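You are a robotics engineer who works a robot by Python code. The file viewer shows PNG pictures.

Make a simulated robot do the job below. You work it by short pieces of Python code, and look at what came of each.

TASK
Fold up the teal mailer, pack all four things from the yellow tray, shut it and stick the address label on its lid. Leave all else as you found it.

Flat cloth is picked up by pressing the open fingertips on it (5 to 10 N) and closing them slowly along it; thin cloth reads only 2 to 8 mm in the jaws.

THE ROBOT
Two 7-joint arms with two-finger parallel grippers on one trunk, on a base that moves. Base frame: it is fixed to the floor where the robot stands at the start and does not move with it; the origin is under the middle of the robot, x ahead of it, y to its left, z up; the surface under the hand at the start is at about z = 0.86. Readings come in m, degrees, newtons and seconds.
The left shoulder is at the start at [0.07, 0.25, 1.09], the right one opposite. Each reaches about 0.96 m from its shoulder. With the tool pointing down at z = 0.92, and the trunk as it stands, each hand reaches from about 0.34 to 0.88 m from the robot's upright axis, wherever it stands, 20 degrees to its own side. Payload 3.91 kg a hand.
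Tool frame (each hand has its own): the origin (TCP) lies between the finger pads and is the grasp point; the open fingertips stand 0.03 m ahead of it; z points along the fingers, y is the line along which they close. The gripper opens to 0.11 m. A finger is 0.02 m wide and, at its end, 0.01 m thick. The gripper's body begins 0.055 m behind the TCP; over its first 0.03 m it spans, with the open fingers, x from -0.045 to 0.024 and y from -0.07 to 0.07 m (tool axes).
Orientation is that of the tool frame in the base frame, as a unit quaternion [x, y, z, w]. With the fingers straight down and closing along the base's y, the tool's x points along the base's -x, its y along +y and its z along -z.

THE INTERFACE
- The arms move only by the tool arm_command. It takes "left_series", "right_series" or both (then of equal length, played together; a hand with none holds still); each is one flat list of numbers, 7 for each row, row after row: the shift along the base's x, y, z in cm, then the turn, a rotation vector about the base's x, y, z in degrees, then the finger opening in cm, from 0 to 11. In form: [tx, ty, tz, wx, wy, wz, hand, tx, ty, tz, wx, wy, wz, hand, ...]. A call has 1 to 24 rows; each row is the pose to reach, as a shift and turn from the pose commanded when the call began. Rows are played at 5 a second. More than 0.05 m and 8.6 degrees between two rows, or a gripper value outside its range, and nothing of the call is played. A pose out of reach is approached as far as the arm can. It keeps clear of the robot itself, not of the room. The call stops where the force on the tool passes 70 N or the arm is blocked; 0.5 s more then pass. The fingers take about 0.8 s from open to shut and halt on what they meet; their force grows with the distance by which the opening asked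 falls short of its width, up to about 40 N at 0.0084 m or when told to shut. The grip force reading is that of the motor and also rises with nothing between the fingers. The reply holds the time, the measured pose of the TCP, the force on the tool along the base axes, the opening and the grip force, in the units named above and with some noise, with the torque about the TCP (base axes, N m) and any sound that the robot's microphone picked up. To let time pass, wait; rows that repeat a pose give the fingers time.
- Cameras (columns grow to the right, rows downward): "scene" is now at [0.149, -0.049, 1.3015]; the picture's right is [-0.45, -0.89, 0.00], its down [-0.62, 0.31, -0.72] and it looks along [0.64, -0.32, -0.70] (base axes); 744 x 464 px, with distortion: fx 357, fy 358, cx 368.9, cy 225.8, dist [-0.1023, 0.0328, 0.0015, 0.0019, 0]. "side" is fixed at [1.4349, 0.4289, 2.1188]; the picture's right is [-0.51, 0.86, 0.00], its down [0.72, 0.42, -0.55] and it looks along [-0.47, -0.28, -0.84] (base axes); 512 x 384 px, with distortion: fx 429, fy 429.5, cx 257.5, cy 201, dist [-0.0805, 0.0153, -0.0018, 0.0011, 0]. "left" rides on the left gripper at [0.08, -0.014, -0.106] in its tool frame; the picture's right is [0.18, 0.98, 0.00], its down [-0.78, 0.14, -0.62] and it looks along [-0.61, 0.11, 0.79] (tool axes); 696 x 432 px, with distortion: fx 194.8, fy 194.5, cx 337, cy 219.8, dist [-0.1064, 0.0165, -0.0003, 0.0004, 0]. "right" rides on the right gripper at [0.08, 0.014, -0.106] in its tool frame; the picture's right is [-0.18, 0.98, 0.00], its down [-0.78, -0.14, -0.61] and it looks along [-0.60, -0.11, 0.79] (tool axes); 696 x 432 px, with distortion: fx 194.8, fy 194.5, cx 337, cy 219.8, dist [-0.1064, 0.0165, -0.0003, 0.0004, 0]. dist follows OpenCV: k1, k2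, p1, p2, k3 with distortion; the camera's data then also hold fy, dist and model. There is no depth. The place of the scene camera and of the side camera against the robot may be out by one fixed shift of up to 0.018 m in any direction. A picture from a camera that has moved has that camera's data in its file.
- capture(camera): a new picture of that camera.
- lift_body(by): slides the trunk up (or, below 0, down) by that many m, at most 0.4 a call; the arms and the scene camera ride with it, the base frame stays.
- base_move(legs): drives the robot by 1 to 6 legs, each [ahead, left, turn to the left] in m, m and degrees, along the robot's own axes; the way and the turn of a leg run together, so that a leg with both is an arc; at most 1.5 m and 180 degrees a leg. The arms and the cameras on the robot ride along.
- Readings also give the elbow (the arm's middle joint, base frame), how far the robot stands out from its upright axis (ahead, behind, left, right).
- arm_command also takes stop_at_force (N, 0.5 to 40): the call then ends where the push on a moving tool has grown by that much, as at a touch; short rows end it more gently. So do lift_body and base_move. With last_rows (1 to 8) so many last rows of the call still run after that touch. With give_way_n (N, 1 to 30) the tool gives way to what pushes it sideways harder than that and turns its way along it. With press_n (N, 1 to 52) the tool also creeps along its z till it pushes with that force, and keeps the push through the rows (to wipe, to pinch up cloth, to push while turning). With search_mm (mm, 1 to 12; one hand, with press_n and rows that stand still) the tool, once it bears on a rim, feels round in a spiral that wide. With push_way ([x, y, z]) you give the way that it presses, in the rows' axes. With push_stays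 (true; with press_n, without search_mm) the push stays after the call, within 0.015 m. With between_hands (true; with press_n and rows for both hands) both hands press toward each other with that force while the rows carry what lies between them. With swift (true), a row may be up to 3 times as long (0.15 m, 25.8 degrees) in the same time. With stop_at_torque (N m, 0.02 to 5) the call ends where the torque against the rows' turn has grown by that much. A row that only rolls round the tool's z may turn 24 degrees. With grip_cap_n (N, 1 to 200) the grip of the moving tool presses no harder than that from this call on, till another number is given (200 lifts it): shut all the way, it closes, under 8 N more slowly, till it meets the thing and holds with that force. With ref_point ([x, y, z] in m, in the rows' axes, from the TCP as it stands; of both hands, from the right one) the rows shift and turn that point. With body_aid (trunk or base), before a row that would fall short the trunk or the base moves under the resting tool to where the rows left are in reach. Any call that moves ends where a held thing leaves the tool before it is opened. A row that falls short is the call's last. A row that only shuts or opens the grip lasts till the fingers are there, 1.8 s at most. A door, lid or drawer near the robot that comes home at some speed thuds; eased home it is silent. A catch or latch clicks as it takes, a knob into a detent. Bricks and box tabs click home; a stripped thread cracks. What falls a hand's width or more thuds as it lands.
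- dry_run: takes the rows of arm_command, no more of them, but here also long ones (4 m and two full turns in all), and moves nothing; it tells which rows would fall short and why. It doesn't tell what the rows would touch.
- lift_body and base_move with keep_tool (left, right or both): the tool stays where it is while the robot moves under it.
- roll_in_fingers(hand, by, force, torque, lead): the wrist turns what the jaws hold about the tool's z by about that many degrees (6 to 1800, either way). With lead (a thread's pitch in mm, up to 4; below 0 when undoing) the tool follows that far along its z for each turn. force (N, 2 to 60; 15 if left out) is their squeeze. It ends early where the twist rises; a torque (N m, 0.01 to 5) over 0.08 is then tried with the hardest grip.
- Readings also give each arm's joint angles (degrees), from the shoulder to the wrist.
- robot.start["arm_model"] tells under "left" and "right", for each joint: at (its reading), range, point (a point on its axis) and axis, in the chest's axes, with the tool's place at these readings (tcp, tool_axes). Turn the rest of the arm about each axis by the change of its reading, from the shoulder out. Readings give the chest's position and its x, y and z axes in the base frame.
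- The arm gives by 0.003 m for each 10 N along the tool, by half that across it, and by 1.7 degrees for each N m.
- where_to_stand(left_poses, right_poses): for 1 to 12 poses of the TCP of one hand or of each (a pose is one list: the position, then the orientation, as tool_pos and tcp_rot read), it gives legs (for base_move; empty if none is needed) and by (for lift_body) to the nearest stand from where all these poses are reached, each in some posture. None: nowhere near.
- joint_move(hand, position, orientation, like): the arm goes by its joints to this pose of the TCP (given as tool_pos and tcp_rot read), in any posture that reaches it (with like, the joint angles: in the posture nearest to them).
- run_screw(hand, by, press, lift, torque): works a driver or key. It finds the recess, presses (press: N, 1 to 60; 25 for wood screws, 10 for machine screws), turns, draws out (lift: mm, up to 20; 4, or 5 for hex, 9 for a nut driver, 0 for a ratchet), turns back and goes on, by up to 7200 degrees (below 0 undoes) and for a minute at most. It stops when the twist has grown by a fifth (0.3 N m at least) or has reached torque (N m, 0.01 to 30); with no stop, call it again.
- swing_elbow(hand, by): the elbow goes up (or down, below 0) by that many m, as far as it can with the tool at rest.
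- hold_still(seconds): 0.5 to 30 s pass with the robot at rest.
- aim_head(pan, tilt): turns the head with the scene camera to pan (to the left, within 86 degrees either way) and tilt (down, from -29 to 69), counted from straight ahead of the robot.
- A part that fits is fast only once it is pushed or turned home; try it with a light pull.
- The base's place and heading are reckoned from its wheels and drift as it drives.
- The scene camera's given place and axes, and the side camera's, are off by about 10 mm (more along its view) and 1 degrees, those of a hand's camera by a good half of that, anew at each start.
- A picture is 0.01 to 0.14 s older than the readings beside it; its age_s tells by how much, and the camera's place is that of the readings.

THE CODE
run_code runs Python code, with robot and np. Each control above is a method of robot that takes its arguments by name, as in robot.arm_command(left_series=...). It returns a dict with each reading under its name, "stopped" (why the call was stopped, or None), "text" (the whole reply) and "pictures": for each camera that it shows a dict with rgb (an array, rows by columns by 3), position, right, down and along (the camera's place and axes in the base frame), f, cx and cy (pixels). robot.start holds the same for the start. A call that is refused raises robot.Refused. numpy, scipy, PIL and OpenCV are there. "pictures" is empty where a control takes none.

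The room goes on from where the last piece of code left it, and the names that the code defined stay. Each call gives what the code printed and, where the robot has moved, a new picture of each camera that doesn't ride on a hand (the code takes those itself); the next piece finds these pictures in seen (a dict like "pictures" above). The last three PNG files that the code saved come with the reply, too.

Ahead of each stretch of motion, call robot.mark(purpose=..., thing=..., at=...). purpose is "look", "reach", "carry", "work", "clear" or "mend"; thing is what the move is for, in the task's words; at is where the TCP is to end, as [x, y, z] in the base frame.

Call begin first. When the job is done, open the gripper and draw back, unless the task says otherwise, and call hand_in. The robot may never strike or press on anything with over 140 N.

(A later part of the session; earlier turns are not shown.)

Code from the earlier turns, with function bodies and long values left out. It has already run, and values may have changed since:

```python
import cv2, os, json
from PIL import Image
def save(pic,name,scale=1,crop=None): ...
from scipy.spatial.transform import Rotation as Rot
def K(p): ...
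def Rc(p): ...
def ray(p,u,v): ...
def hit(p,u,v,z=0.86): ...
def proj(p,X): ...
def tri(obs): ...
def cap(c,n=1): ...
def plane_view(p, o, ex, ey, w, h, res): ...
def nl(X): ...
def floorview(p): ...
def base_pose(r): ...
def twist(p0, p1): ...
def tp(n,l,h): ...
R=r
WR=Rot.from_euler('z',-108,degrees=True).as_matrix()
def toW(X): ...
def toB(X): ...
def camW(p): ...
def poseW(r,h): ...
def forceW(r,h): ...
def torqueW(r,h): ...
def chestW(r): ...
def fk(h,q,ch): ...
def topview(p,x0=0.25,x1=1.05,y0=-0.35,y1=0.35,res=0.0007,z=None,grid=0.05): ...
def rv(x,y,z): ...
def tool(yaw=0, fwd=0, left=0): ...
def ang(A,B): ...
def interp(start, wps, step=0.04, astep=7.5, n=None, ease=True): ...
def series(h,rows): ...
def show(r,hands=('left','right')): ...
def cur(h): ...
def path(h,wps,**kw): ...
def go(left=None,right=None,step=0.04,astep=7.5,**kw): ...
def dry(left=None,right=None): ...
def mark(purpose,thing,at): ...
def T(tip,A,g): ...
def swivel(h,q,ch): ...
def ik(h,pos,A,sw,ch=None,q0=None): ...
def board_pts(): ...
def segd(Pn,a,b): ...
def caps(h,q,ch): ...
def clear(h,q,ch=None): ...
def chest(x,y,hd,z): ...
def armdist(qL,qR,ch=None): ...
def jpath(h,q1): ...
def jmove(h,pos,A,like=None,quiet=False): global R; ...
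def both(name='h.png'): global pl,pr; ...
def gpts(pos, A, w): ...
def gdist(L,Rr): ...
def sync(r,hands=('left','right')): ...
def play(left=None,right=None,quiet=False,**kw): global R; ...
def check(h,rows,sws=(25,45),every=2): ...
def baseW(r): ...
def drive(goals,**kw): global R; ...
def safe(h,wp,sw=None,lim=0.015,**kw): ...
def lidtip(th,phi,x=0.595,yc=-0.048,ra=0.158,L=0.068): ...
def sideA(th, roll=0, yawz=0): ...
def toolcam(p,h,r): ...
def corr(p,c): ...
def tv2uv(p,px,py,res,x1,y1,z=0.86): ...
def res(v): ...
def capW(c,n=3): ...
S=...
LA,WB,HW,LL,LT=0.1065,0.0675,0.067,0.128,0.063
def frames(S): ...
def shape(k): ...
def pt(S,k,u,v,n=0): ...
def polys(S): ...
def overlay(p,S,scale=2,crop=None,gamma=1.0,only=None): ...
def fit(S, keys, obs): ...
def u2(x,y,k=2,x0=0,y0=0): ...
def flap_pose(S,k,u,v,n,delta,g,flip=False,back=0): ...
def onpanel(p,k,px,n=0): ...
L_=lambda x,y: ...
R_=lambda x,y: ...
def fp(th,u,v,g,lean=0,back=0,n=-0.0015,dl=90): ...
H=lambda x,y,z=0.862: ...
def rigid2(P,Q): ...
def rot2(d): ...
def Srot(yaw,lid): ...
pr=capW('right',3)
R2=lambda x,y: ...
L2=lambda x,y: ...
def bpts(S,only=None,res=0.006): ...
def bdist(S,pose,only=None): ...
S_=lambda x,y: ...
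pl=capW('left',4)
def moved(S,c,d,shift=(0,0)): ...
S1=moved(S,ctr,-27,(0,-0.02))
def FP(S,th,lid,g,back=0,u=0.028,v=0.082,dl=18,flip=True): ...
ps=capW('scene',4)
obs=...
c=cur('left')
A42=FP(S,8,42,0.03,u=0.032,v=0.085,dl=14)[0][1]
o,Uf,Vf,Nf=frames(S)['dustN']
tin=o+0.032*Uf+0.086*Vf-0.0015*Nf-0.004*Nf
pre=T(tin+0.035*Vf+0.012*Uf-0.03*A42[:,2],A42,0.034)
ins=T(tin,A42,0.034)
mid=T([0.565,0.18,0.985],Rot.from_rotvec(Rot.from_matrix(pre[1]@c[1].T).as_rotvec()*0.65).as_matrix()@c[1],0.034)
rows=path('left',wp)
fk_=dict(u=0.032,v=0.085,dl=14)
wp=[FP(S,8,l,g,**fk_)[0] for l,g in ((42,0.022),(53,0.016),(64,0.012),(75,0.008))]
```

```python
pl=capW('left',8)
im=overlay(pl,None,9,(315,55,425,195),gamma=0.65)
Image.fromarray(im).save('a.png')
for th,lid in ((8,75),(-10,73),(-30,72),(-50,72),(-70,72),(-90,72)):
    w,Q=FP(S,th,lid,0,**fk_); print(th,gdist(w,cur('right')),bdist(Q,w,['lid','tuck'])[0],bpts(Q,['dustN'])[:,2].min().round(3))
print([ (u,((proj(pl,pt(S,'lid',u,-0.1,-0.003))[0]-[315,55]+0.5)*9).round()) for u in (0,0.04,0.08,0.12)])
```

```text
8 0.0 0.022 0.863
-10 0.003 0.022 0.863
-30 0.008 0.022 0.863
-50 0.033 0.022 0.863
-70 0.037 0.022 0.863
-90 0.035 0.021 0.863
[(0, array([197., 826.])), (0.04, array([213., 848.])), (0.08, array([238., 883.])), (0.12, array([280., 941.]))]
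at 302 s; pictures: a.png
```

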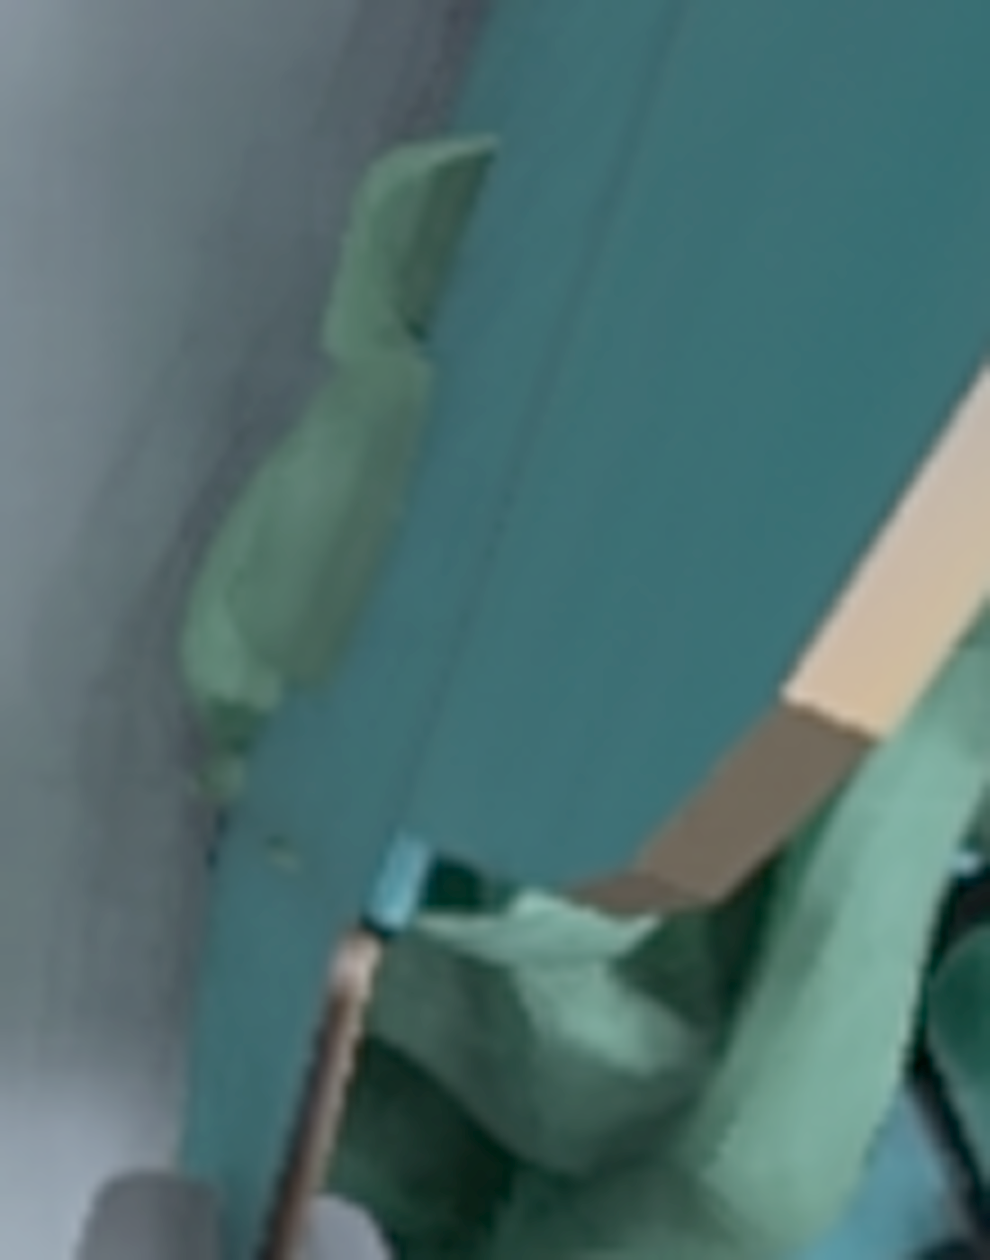

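```python
mark('work','green cloth off the mailer',FP(S,-55,72,0,**fk_)[0][0])
rows=[FP(S,th,l,0,**fk_)[0] for th,l in ((4,74),(-2,73),(-8,72),(-14,72),(-20,72),(-26,72),(-32,72),(-38,72),(-44,72),(-50,72),(-55,72))]
r=play(left=rows,stop_at_torque=0.6)
both('a.png'); S['lid']=72; S['dustN']=-55
Image.fromarray(overlay(pl,S,4,(200,0,520,260),only=['lid','dustN','tuck'])).save('b.png')
```

```text
t 305.2 stopped: None
  left tcp [0.5813 0.0932 0.96  ] tip [0.587  0.0793 0.934 ] z [ 0.19 -0.46 -0.87] F [-3.6  4.6 -0.7] T [0.29 0.31 0.19] w 0.0023 gf 40.2 
     elbow [0.46 0.54 1.19] [68.7, 37.0, -90.7, 104.0, -118.2, 52.4, 37.3]
  >> left joints allow a turn about the tool's z of: [250.0, -190.0]
at 305 s; pictures: scene, side, a.png, b.png
```

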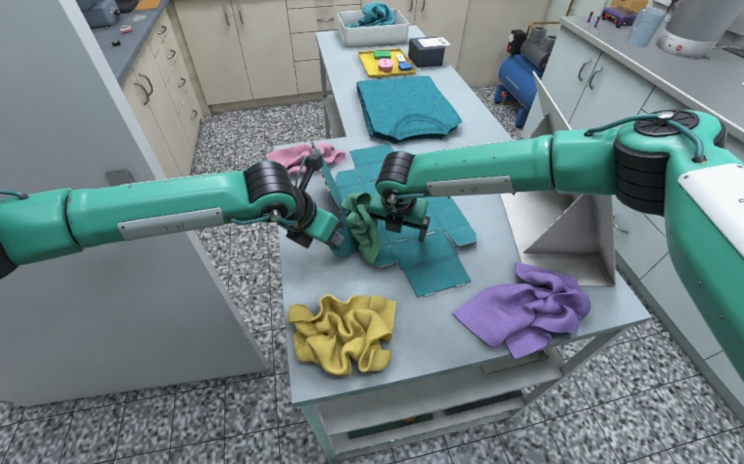

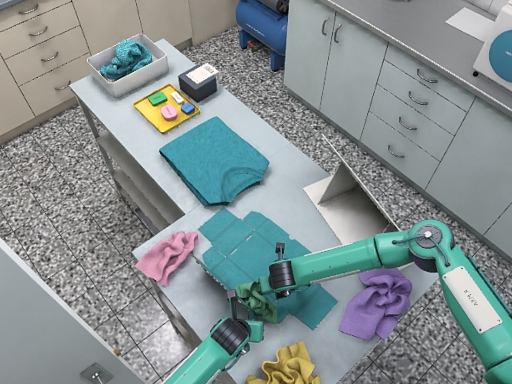

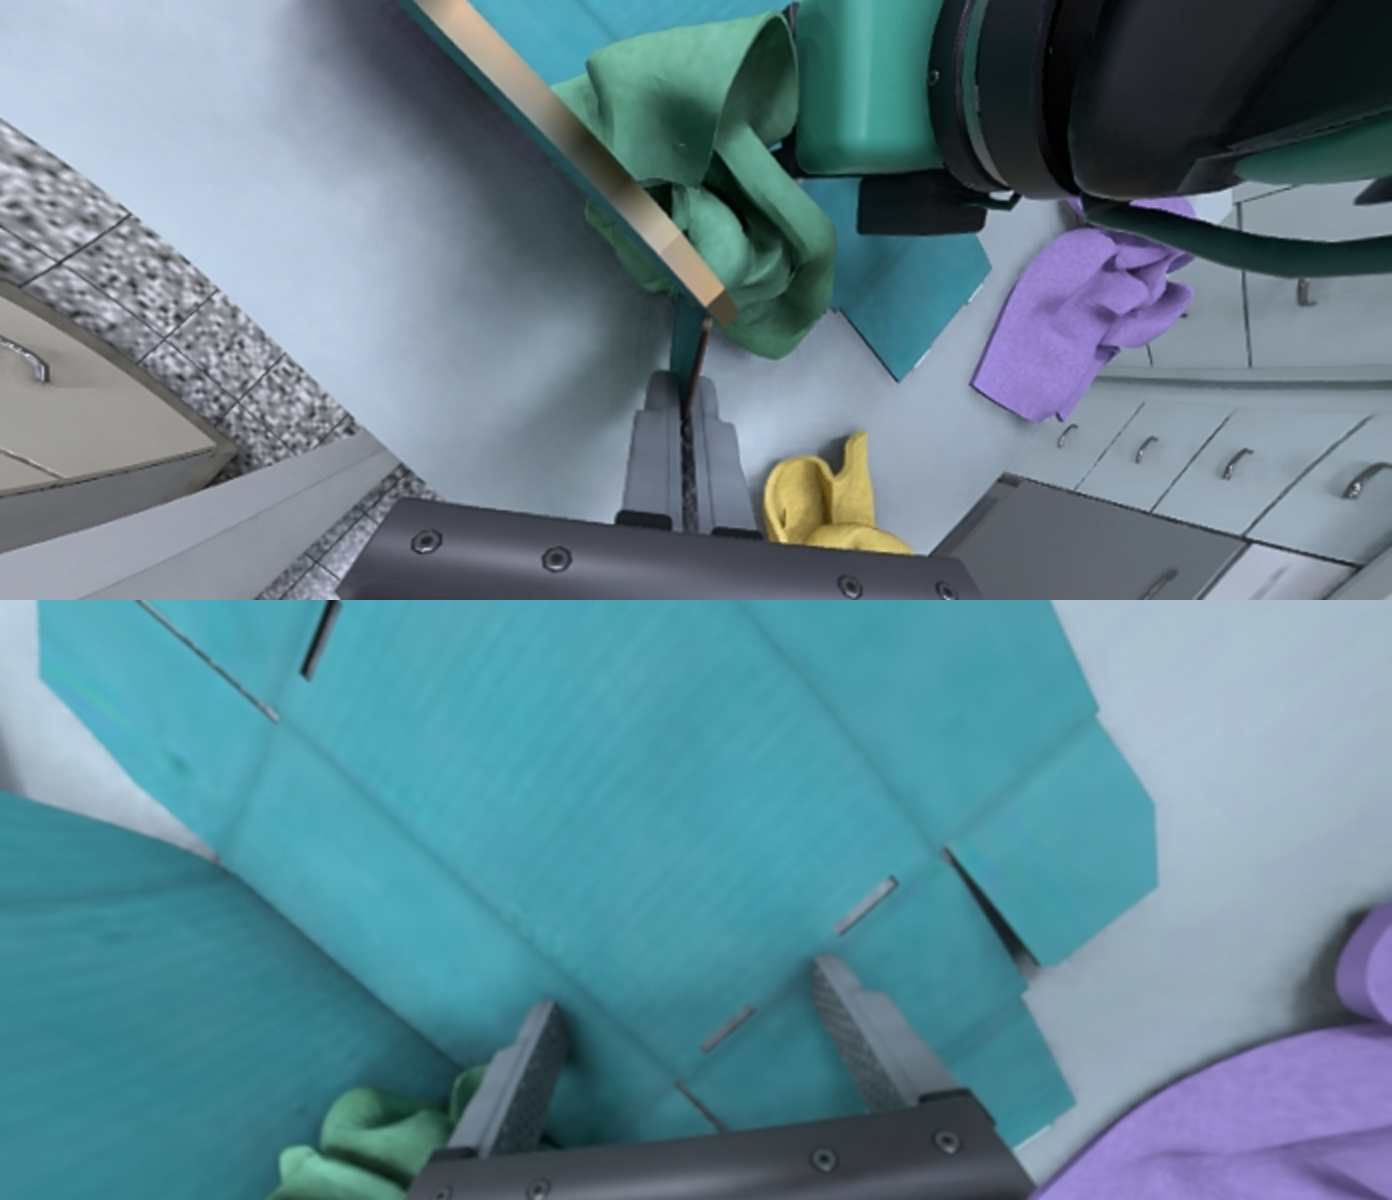

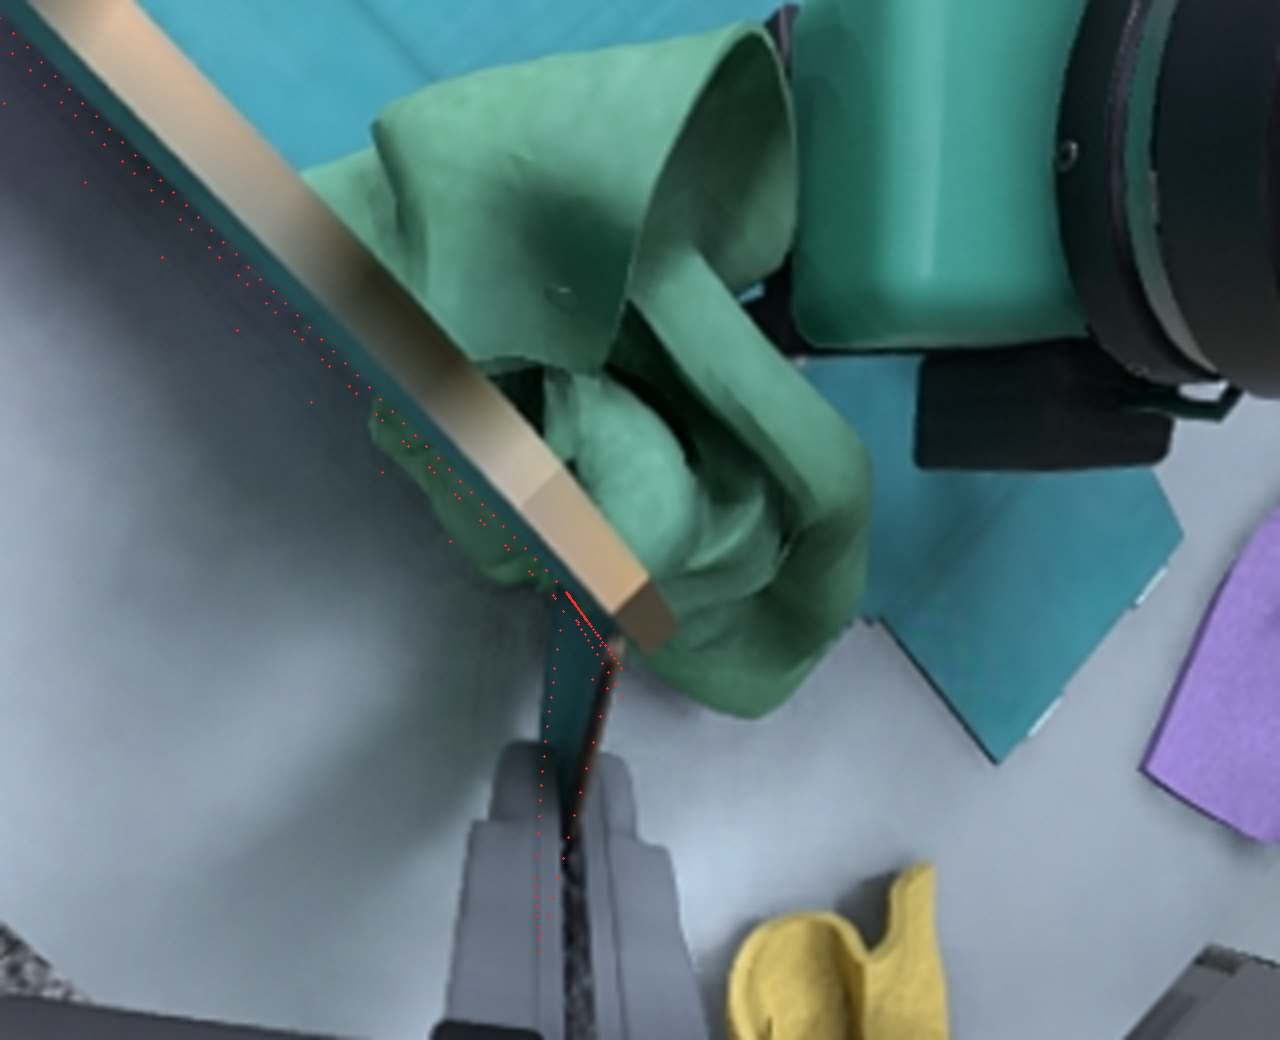

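```python
ps=capW('scene',8)
a=overlay(ps,None,9,(315,175,405,275),gamma=0.8); b=overlay(ps,S,9,(315,175,405,275),gamma=0.8,only=['lid','dustN','tuck'])
for u in (0.04,0.08):
    x,y=((proj(ps,pt(S,'lid',u,-0.1))[0]-[315,175]+0.5)*9).astype(int); cv2.circle(b,(int(x),int(y)),6,(255,255,0),1)
Image.fromarray(np.hstack([a,b])).save('a.png')
def crease_moment(r,h,k):
    o,U,V,N=frames(S)[k]; p,_=poseW(r,h); F=forceW(r,h)
    Tq=np.array(r[[x for x in r if x.startswith(h) and 'torque' in x][0]])@WR
    return float((Tq+np.cross(p-o,F))@np.cross(U,N))
print([x for x in R if x.startswith('left')]); print(crease_moment(R,'left','dustN'))
```

```text
['left_tool_pos', 'left_tcp_rot', 'left_force', 'left_wrist_torque', 'left_width', 'left_gripper_force', 'left_joint angles', 'left_elbow', "left joints allow a turn about the tool's z of"]
0.2623245190496763
at 308 s; pictures: a.png
```

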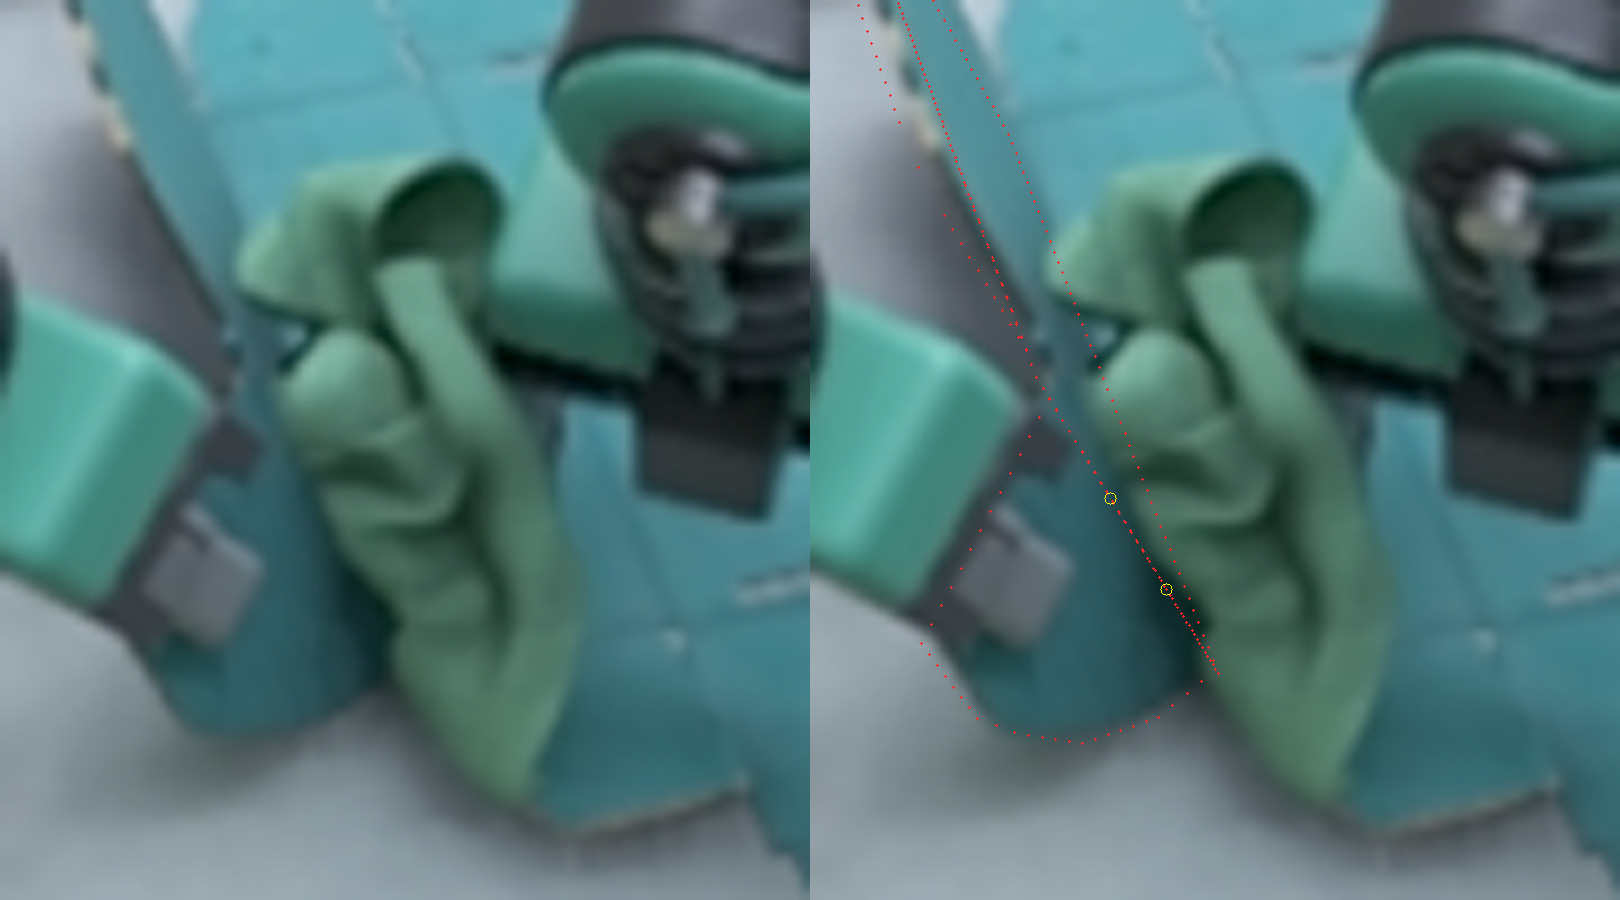

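```python
rows=[FP(S,th,72,0,**fk_)[0] for th in (-60,-66,-72,-78,-84,-90)]
assert min(gdist(w,cur('right')) for w in rows)>0.02
r=play(left=rows,stop_at_torque=0.4)
S['dustN']=-90; print('M',crease_moment(R,'left','dustN'))
ps=capW('scene',5); pl=capW('left',5)
a=overlay(ps,None,9,(315,175,405,275),gamma=0.8); b=overlay(pl,None,4,(260,0,460,225),gamma=0.8)
Image.fromarray(np.hstack([a,b])).save('a.png')
```

```text
t 312.4 stopped: None
  left tcp [0.6054 0.1046 0.9575] tip [0.6073 0.0892 0.9319] z [ 0.06 -0.51 -0.85] F [0.7 6.  0.3] T [0.39 0.47 0.38] w 0.0022 gf 39.4 
     elbow [0.47 0.54 1.21] [72.3, 37.7, -94.0, 97.0, -99.5, 46.6, -12.1]
  >> left joints allow a turn about the tool's z of: [160.0, -190.0]
M 0.46084511979785625
at 313 s; pictures: scene, side, a.png
```

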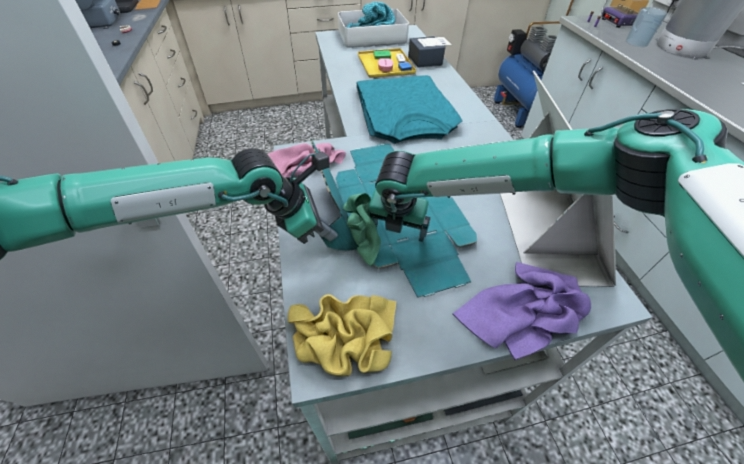

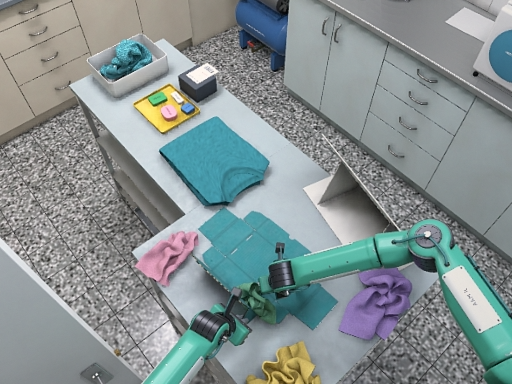

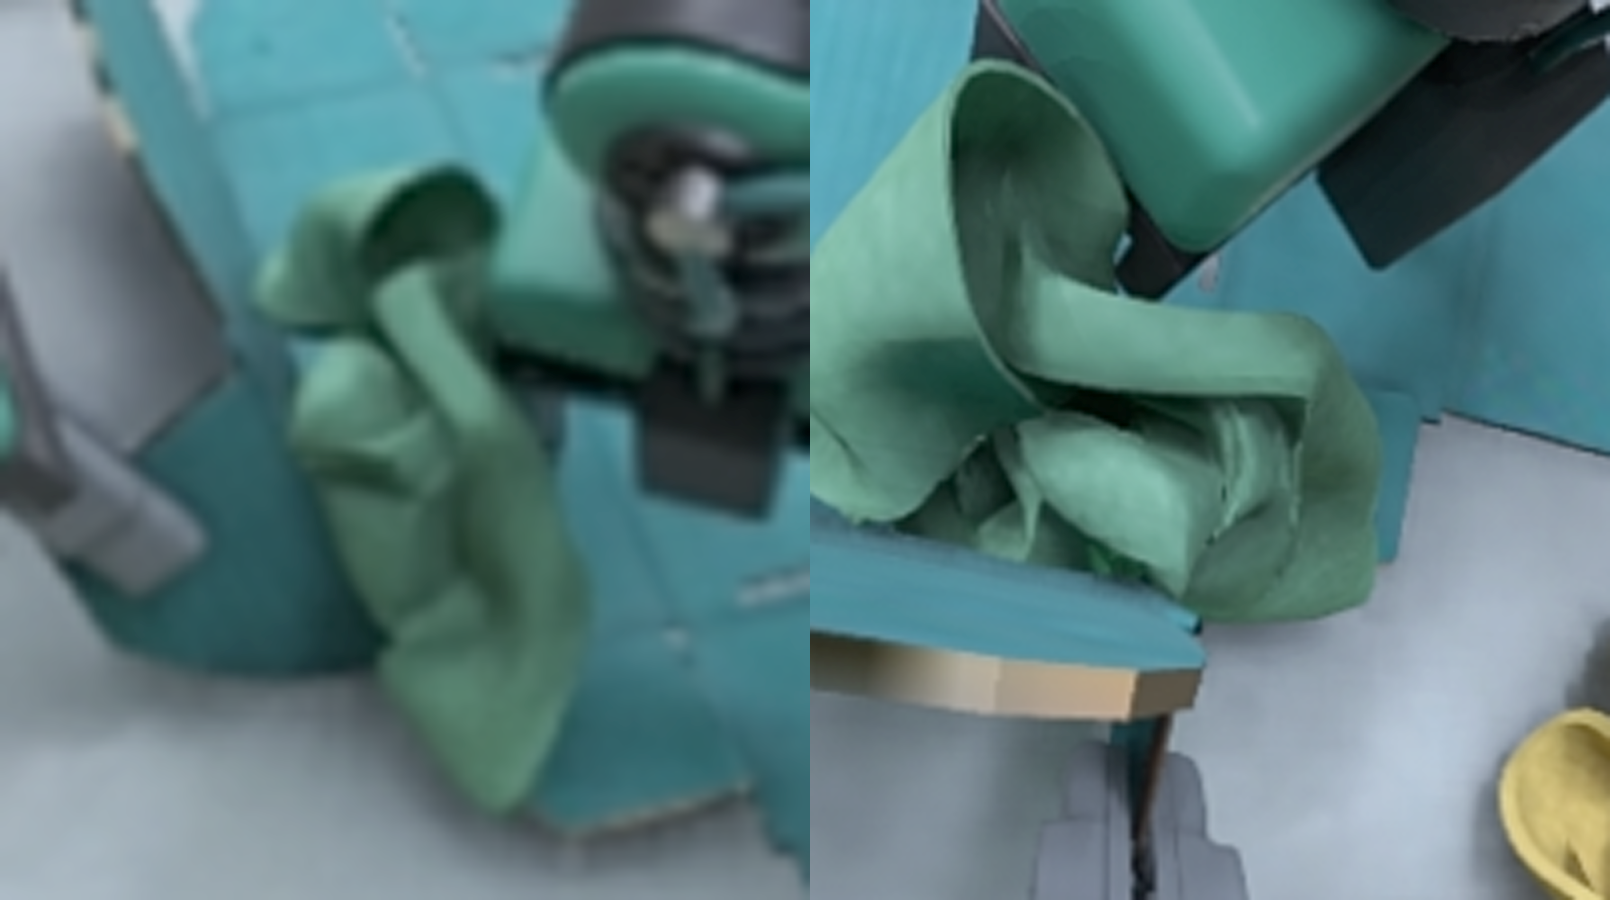

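```python
im=overlay(pl,None,14,(315,115,385,185),gamma=0.8); im2=im.copy()
for u in (0,0.02,0.04,0.06,0.08,0.10,0.12):
    x,y=((proj(pl,pt(S,'lid',u,-0.1))[0]-[315,115]+0.5)*14).astype(int); cv2.circle(im2,(int(x),int(y)),4,(255,0,0),-1)
Image.fromarray(np.hstack([im[:,200:],im2[:,200:]])).save('a.png')
r=robot.hold_still(seconds=0.5); print(r['t'],crease_moment(r,'left','dustN'),forceW(r,'left'))
```

```text
313.4 0.4416514527536931 [ 0.9301  5.8749 -0.1   ]
at 313 s; pictures: scene, side, a.png
```

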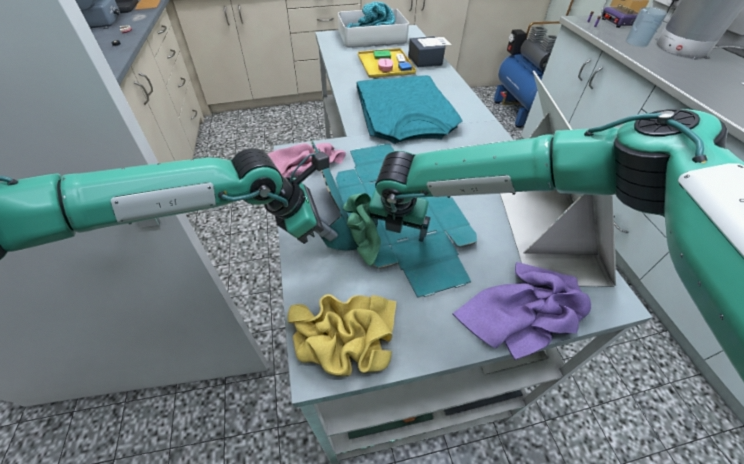

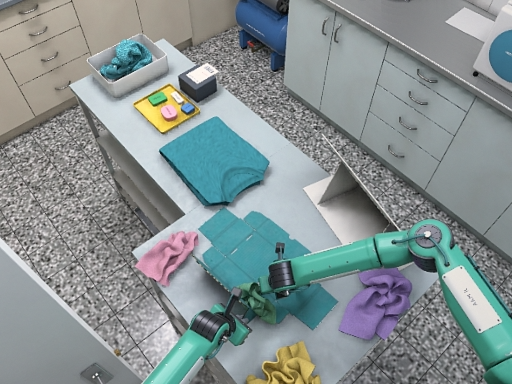

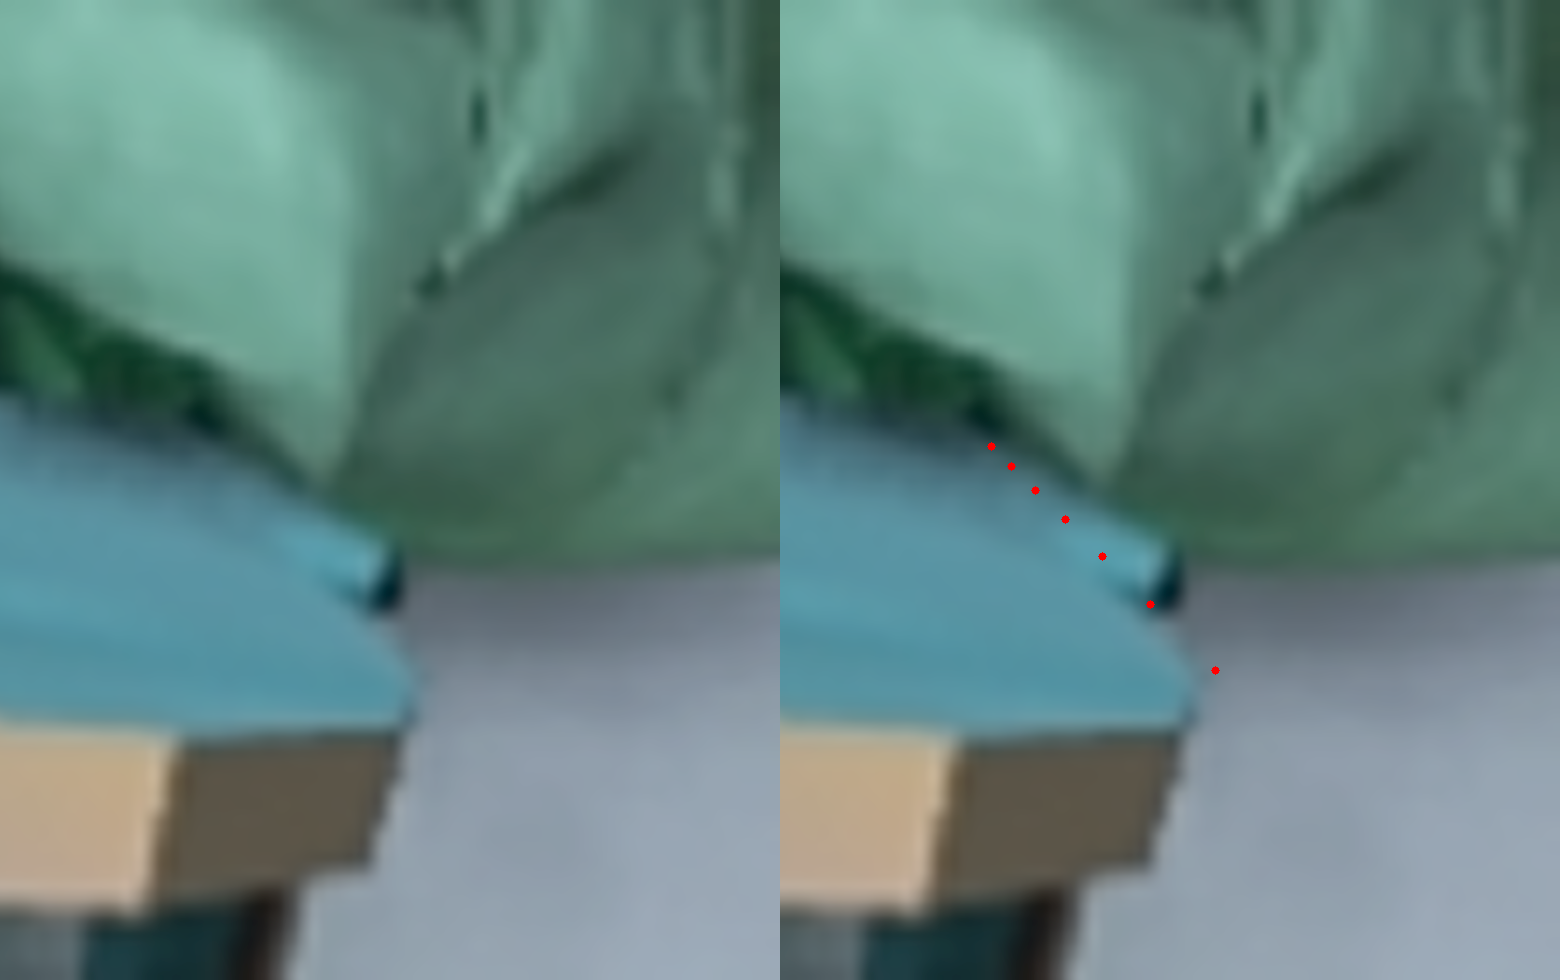

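```python
rows=[FP(S,th,l,0,**fk_)[0] for th,l in ((-85,72),(-77,72),(-69,72),(-61,72),(-53,72),(-45,71),(-37,70),(-29,69),(-21,68),(-16,68))]
print([gdist(w,cur('right')) for w in rows])
r=play(left=rows+[rows[-1]]*2); S['dustN']=-16; S['lid']=68
print('M flap',crease_moment(R,'left','dustN'),'M lid',crease_moment(R,'left','lid'))
def TP(S,lid,v,g,back=0,u=0.112):
    Q=dict(S); Q['lid']=lid; o,U,V,N=frames(Q)['lid']; z=-U; x=V; A_=np.array([x,np.cross(z,x),z]).T
    return T(o+u*U+v*V-0.0015*N-back*z,A_,g)
for lid,b in ((68,0.10),(68,0),(88,0)):
    w=TP(S,lid,0.045,0.03,b); q,e=ik('right',w[0],w[1],50); print(w[0].round(3),w[1][:,2].round(2),q.round(0),round(e,3),clear('right',q),gdist(cur('left'),w))
```

```text
[0.035, 0.036, 0.037, 0.04, 0.037, 0.03, 0.022, 0.014, 0.007, 0.004]
t 315.9 stopped: None
  left tcp [0.568  0.0779 0.964 ] tip [0.5765 0.0661 0.9378] z [ 0.28 -0.39 -0.87] F [-0.2  0.5  0.1] T [ 0.04 -0.19  0.13] w 0.002 gf 40.3 
     elbow [0.46 0.52 1.16] [63.4, 33.8, -84.8, 107.1, -130.1, 62.6, 82.5]
  >> left joints allow a turn about the tool's z of: [300.0, -140.0]
M flap 0.0353461140849817 M lid -0.026158317665831203
[0.744 0.137 1.085] [ 0.04 -0.37 -0.93] [  89.  -23. -101.   25. -100.   91.   30.] 1.389 (array([0.289, 0.302, 0.504, 0.455, 0.548]), np.float64(0.176)) 0.072
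[0.748 0.1   0.992] [ 0.04 -0.37 -0.93] [  82.  -23. -110.   20.  -97.   83.   27.] 1.234 (array([0.272, 0.284, 0.469, 0.423, 0.515]), np.float64(0.208)) 0.046
[0.753 0.052 1.003] [ 0.   -0.03 -1.  ] [  87.  -20. -141.   16.  -43.   75.   12.] 0.0 (array([0.254, 0.265, 0.398, 0.358, 0.445]), np.float64(0.282)) 0.061
at 316 s; pictures: scene, side
```

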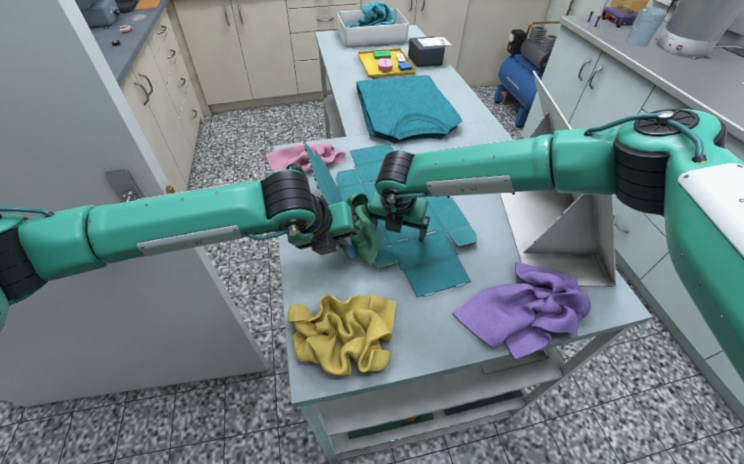

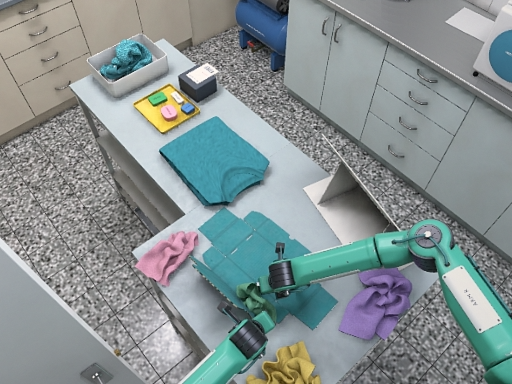

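```python
def TP(S,lid,v,g,back=0,u=0.115,tilt=12):
    Q=dict(S); Q['lid']=lid; o,U,V,N=frames(Q)['lid']; t=np.radians(tilt); z=-U*np.cos(t)+V*np.sin(t); x=V*np.cos(t)+U*np.sin(t); A_=np.array([x,np.cross(z,x),z]).T
    return T(o+u*U+v*V-0.0015*N+back*U,A_,g),Q
L88=FP(S,-10,88,0,**fk_)[0]
for v,tilt,u in ((0.045,0,0.115),(0.045,10,0.12),(0.03,0,0.115),(0.06,15,0.122)):
  for b in (0.09,0):
    w,Q=TP(S,88,v,0.03,b,tilt=tilt,u=u); q,e=ik('right',w[0],w[1],50); print(v,tilt,b,w[0].round(3),q.round(0),round(e,3),gdist(L88,w),gdist(cur('left'),w),bdist(Q,w,['tuck'])[0])
print(chestW(R))
def armdist(qL,qR,ch=None):
    ch=ch or chestW(R); CL=caps('left',qL,ch); CR=caps('right',qR,ch); best=9
    for a,b,r1 in CL:
        P=a+np.linspace(0,1,25)[:,None]*(b-a)
        for c_,d_,r2 in CR: best=min(best,segd(P,c_,d_)-r1-r2)
    return round(best,3)
print(armdist(R['left_joint angles'],R['right_joint angles']))
qL,_=ik('left',L88[0],L88[1],swivel('left',R['left_joint angles'],chestW(R)))
for b in (0.09,0):
    w,Q=TP(S,88,0.045,0.03,b,tilt=0); q,e=ik('right',w[0],w[1],50); print(armdist(qL,q),armdist(R['left_joint angles'],q))
```

```text
0.045 0 0.09 [0.753 0.055 1.096] [  98.  -17. -137.   25.  -43.   79.   16.] 0.0 0.073 0.083 0.019
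0.045 0 0 [0.753 0.052 1.006] [  88.  -19. -141.   17.  -43.   75.   13.] 0.0 0.05 0.061 0.009
0.045 10 0.09 [0.747 0.055 1.1  ] [ 106.  -10. -135.   47.  -50.   62.   26.] 0.0 0.058 0.069 0.022
0.045 10 0 [0.748 0.052 1.01 ] [  97.  -11. -139.   44.  -52.   56.   26.] 0.0 0.022 0.036 0.005
0.03 0 0.09 [0.738 0.053 1.096] [ 102.  -13. -136.   36.  -44.   75.   19.] 0.0 0.059 0.07 0.019
0.03 0 0 [0.738 0.05  1.006] [  93.  -15. -140.   31.  -45.   70.   18.] 0.0 0.035 0.046 0.009
0.06 15 0.09 [0.76  0.056 1.102] [ 106.   -9. -135.   49.  -53.   56.   28.] 0.0 0.066 0.075 0.023
0.06 15 0 [0.76  0.053 1.012] [  98.  -11. -139.   45.  -55.   51.   28.] 0.0 0.023 0.036 0.002
(array([-0.0021,  0.1507,  1.3079]), array([[ 0.9783,  0.2072,  0.0012],
       [-0.2072,  0.9783,  0.0007],
       [-0.0011, -0.0009,  1.    ]]))
0.024
0.053 0.087
-0.019 0.056
at 316 s; pictures: none, as the robot has not moved
```

```python
print([l for l in R['text'].split('\n') if l.startswith(('stands','robot x','trunk','chest'))]); print(baseW(R))
def chest_at(x,y,h,z=None):
    c,M=chestW(R); b=baseW(R); d=h-b[2]; Mz=rv(0,0,d); return (np.array([x,y,0])+Mz@(c-np.array([b[0],b[1],0]))+[0,0,0 if z is None else z-c[2]],Mz@M)
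for st in ((-0.004,0.149,-12.2),(0.02,0.149,0),(0.02,0.12,5)):
  ch=chest_at(*st); print(st)
  for lid in (72,80):
    Lw=FP(S,-16,lid,0,**fk_)[0]; qL,eL=ik('left',Lw[0],Lw[1],0,ch=ch)
    for b in (0.09,0):
        w,Q=TP(S,lid,0.055,0.03,b,tilt=3); q,e=ik('right',w[0],w[1],50,ch=ch); print('  ',lid,b,q.round(0),round(e,2),qL.round(0),round(eL,2),gdist(Lw,w),armdist(qL,q,ch))
```

```text
['trunk travel left (down, up): [-0.744, 0.196]', 'robot x, y, heading: [1.3474, 0.7731, -120.2]', 'stands out: [0.731, 0.29, 0.527, 0.429]', 'chest position: [1.3487, 0.771, 1.3079]', 'chest axes: [[-0.4994, -0.8664, -0.0011], [0.8664, -0.4994, -0.0009], [0.0003, -0.0014, 1.0]]']
[ -0.0037   0.1488 -12.2   ]
(-0.004, 0.149, -12.2)
   72 0.09 [  90.  -23. -110.   22.  -89.   86.   27.] 0.83 [  75.   31.  -98.  105. -124.   59.   87.] 0.0 0.075 0.045
   72 0 [  83.  -23. -117.   18.  -86.   79.   25.] 0.83 [  75.   31.  -98.  105. -124.   59.   87.] 0.0 0.048 -0.002
   80 0.09 [  94.  -23. -135.   18.  -55.   81.   19.] 0.06 [  77.   26.  -98.  101. -120.   68.   86.] 0.0 0.075 0.045
   80 0 [  85.  -23. -136.   14.  -58.   76.   17.] 0.21 [  77.   26.  -98.  101. -120.   68.   86.] 0.0 0.048 -0.015
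(0.02, 0.149, 0)
   72 0.09 [ 106.   -6. -136.   53.  -62.   75.   41.] 0.0 [  77.   16. -100.   98. -121.   58.   84.] 0.0 0.075 0.078
   72 0 [  99.   -4. -139.   52.  -65.   68.   42.] 0.0 [  77.   16. -100.   98. -121.   58.   84.] 0.0 0.048 0.053
   80 0.09 [ 109.    1. -137.   59.  -56.   68.   37.] 0.0 [  78.   10. -100.   94. -118.   67.   82.] 0.0 0.075 0.078
   80 0 [ 101.    1. -140.   56.  -59.   62.   38.] 0.0 [  78.   10. -100.   94. -118.   67.   82.] 0.0 0.048 0.053
(0.02, 0.12, 5)
   72 0.09 [ 107.   -2. -137.   57.  -62.   74.   45.] 0.0 [  77.   14. -100.   97. -119.   57.   79.] 0.0 0.075 0.078
   72 0 [ 100.   -1. -140.   56.  -65.   68.   46.] 0.0 [  77.   14. -100.   97. -119.   57.   79.] 0.0 0.048 0.053
   80 0.09 [ 110.    4. -138.   63.  -57.   67.   41.] 0.0 [  78.    8. -100.   93. -117.   66.   78.] 0.0 0.075 0.078
   80 0 [ 102.    4. -140.   61.  -60.   61.   42.] 0.0 [  78.    8. -100.   93. -117.   66.   78.] 0.0 0.048 0.053
at 316 s; pictures: none, as the robot has not moved
```

```python
wT,Q=TP(S,74,0.055,0.045,0.095,tilt=3)
p,A_,g=cur('right'); pm=poseW(R,'right')[0]
Amid=tool(180,0,0)
wp=[(pm+[0.005,-0.025,0.04],A_,0.09),T([0.69,-0.06,1.03],Amid,0.06),T([0.725,-0.01,1.075],Amid,0.045)]
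rows=path('right',wp); print([gdist(cur('left'),w) for w in rows]); print([bdist(S,w,['lid','tuck','dustF'])[0] for w in rows]); safe('right',wp)
ch=chest_at(0.0,0.149,2); q,e=ik('right',wp[-1][0],wp[-1][1],45,ch=ch); print(q.round(0),e,clear('right',q,ch))
assert min(gdist(cur('left'),w) for w in rows[1:])>0.01
mark('reach','teal mailer lid',wT[0])
go(right=wp)
r=drive([(0.0,0.149,2)],keep_tool='both')
both('a.png')
```

```text
[0.012, 0.034, 0.051, 0.068, 0.07, 0.073, 0.074, 0.075, 0.08]
[0.039, 0.068, 0.077, 0.087, 0.096, 0.105, 0.106, 0.097, 0.092]
safe right clear 0.044 ik trouble False q [  96.    2. -107.   48.  -74.   82.   32.]
[ 113.   18. -138.   70.  -52.   64.   35.] 1.1249681741709594e-12 (array([0.26 , 0.279, 0.339, 0.292, 0.375]), np.float64(0.346))
t 318.3 stopped: None
  right tcp [ 0.7238 -0.0125  1.1006] tip [ 0.7237 -0.0126  1.0706] z [-0. -0. -1.] F [0.6 0.5 0.2] T [ 0.02 -0.   -0.02] w 0.0455 gf 0.0 
     elbow [ 0.4  -0.2   1.33] [93.5, 4.2, -100.8, 51.1, -81.0, 84.1, 35.0]
  >> right joints allow a turn about the tool's z of: [140.0, -200.0]
t 320.9 stopped: None
  left tcp [0.5691 0.0756 0.962 ] tip [0.5777 0.0636 0.9358] z [ 0.29 -0.4  -0.87] F [0.1 0.3 0.8] T [-0.24 -0.18  0.01] w 0.0021 gf 39.4 
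     elbow [0.41 0.51 1.14] [64.9, 16.2, -86.5, 96.3, -127.1, 62.2, 73.5]
  right tcp [ 0.723  -0.0137  1.1004] tip [ 0.723  -0.0138  1.0704] z [-0. -0. -1.] F [-0.3 -0.6  0.2] T [-0.02 -0.02  0.01] w 0.0455 gf 0.0 
     elbow [ 0.44 -0.26  1.35] [96.3, 28.7, -103.5, 72.9, -81.8, 81.7, 45.7]
base [0.0004 0.1518 2.4   ]
at 321 s; pictures: scene, side, a.png
```

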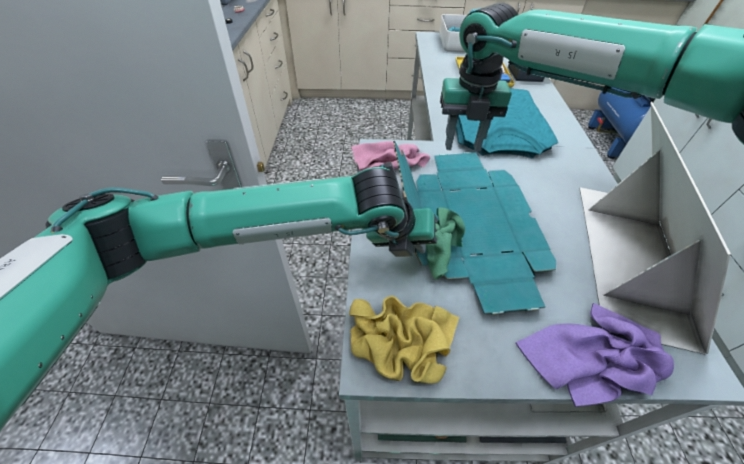

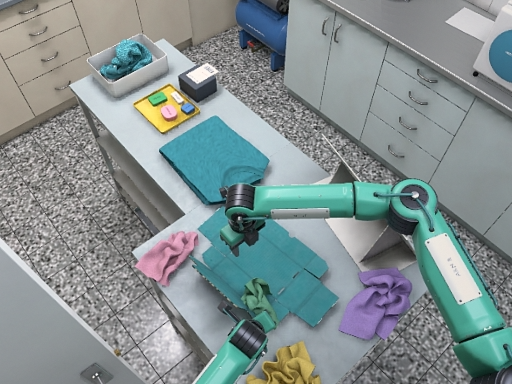

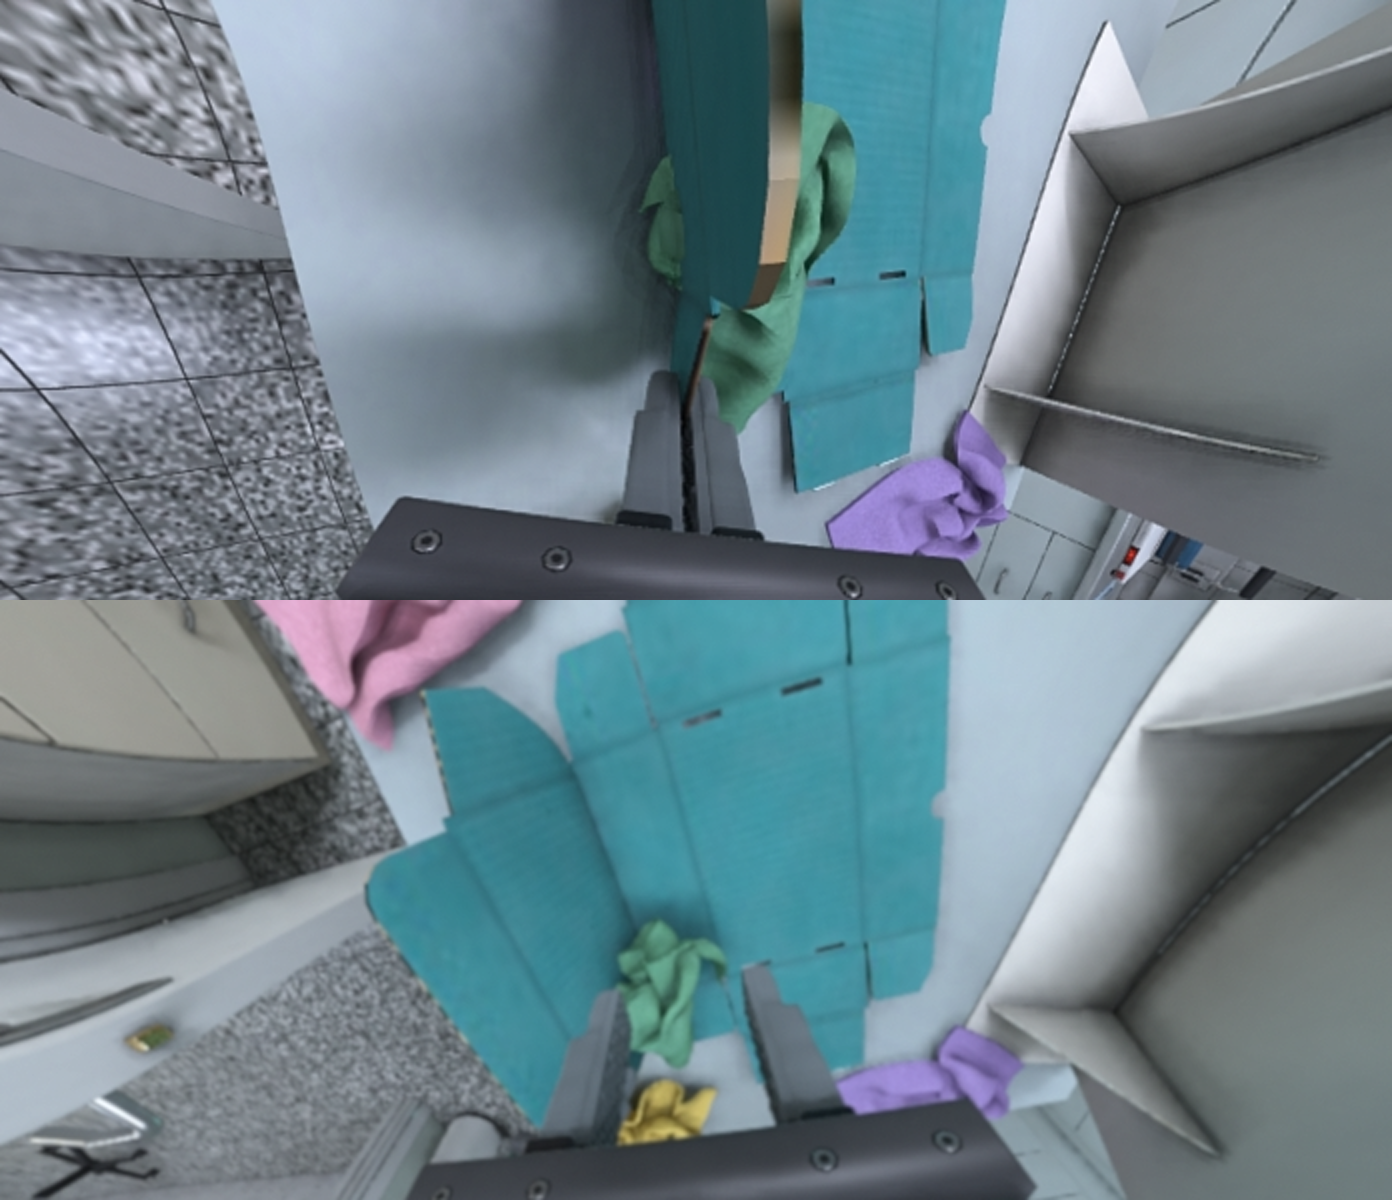

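```python
obs=[(pr,'base',-LA,-WB,*R2(866,942)),(pr,'base',LA,WB,*R2(655,725)),(pr,'base',LA,-WB,*R2(850,664)),(pr,'lid',0,0.1,*R2(570,763)),(pr,'lid',0.128,0.1,*R2(443,821)),(pr,'dustF',0.057,0.103,*R2(427,690)),(pr,'tuck',0.059,0.087,*R2(369,883)),
     (pl,'lid',0.128,-0.1,*L2(718,315)),(pl,'base',-LA,-WB,*L2(921,277)),(pl,'innN',0.066,0.06,*L2(798,490)),(pl,'tuck',0.063,-0.077,*L2(791,220))]
fit(S,['x','y','yaw','lid','back','dustF','tuck'],obs)
Image.fromarray(np.vstack([overlay(pl,S,2,(0,0,696,300)),overlay(pr,S,2,(0,0,696,300))])).save('a.png')
```

```text
{'x': 0.727, 'y': -0.098, 'yaw': 7.9969, 'lid': 72.3447, 'back': -4.3311, 'dustF': 4.6303, 'tuck': -0.3237} res [1.6 2.6 0.5 1.6 2.5 2.1 3.1 5.  4.2 0.  1.9 3.  2.9 3.5 0.3 9.9 1.4 2.6
 1.2 4.4 0.7 5.3]
at 321 s; pictures: a.png
```

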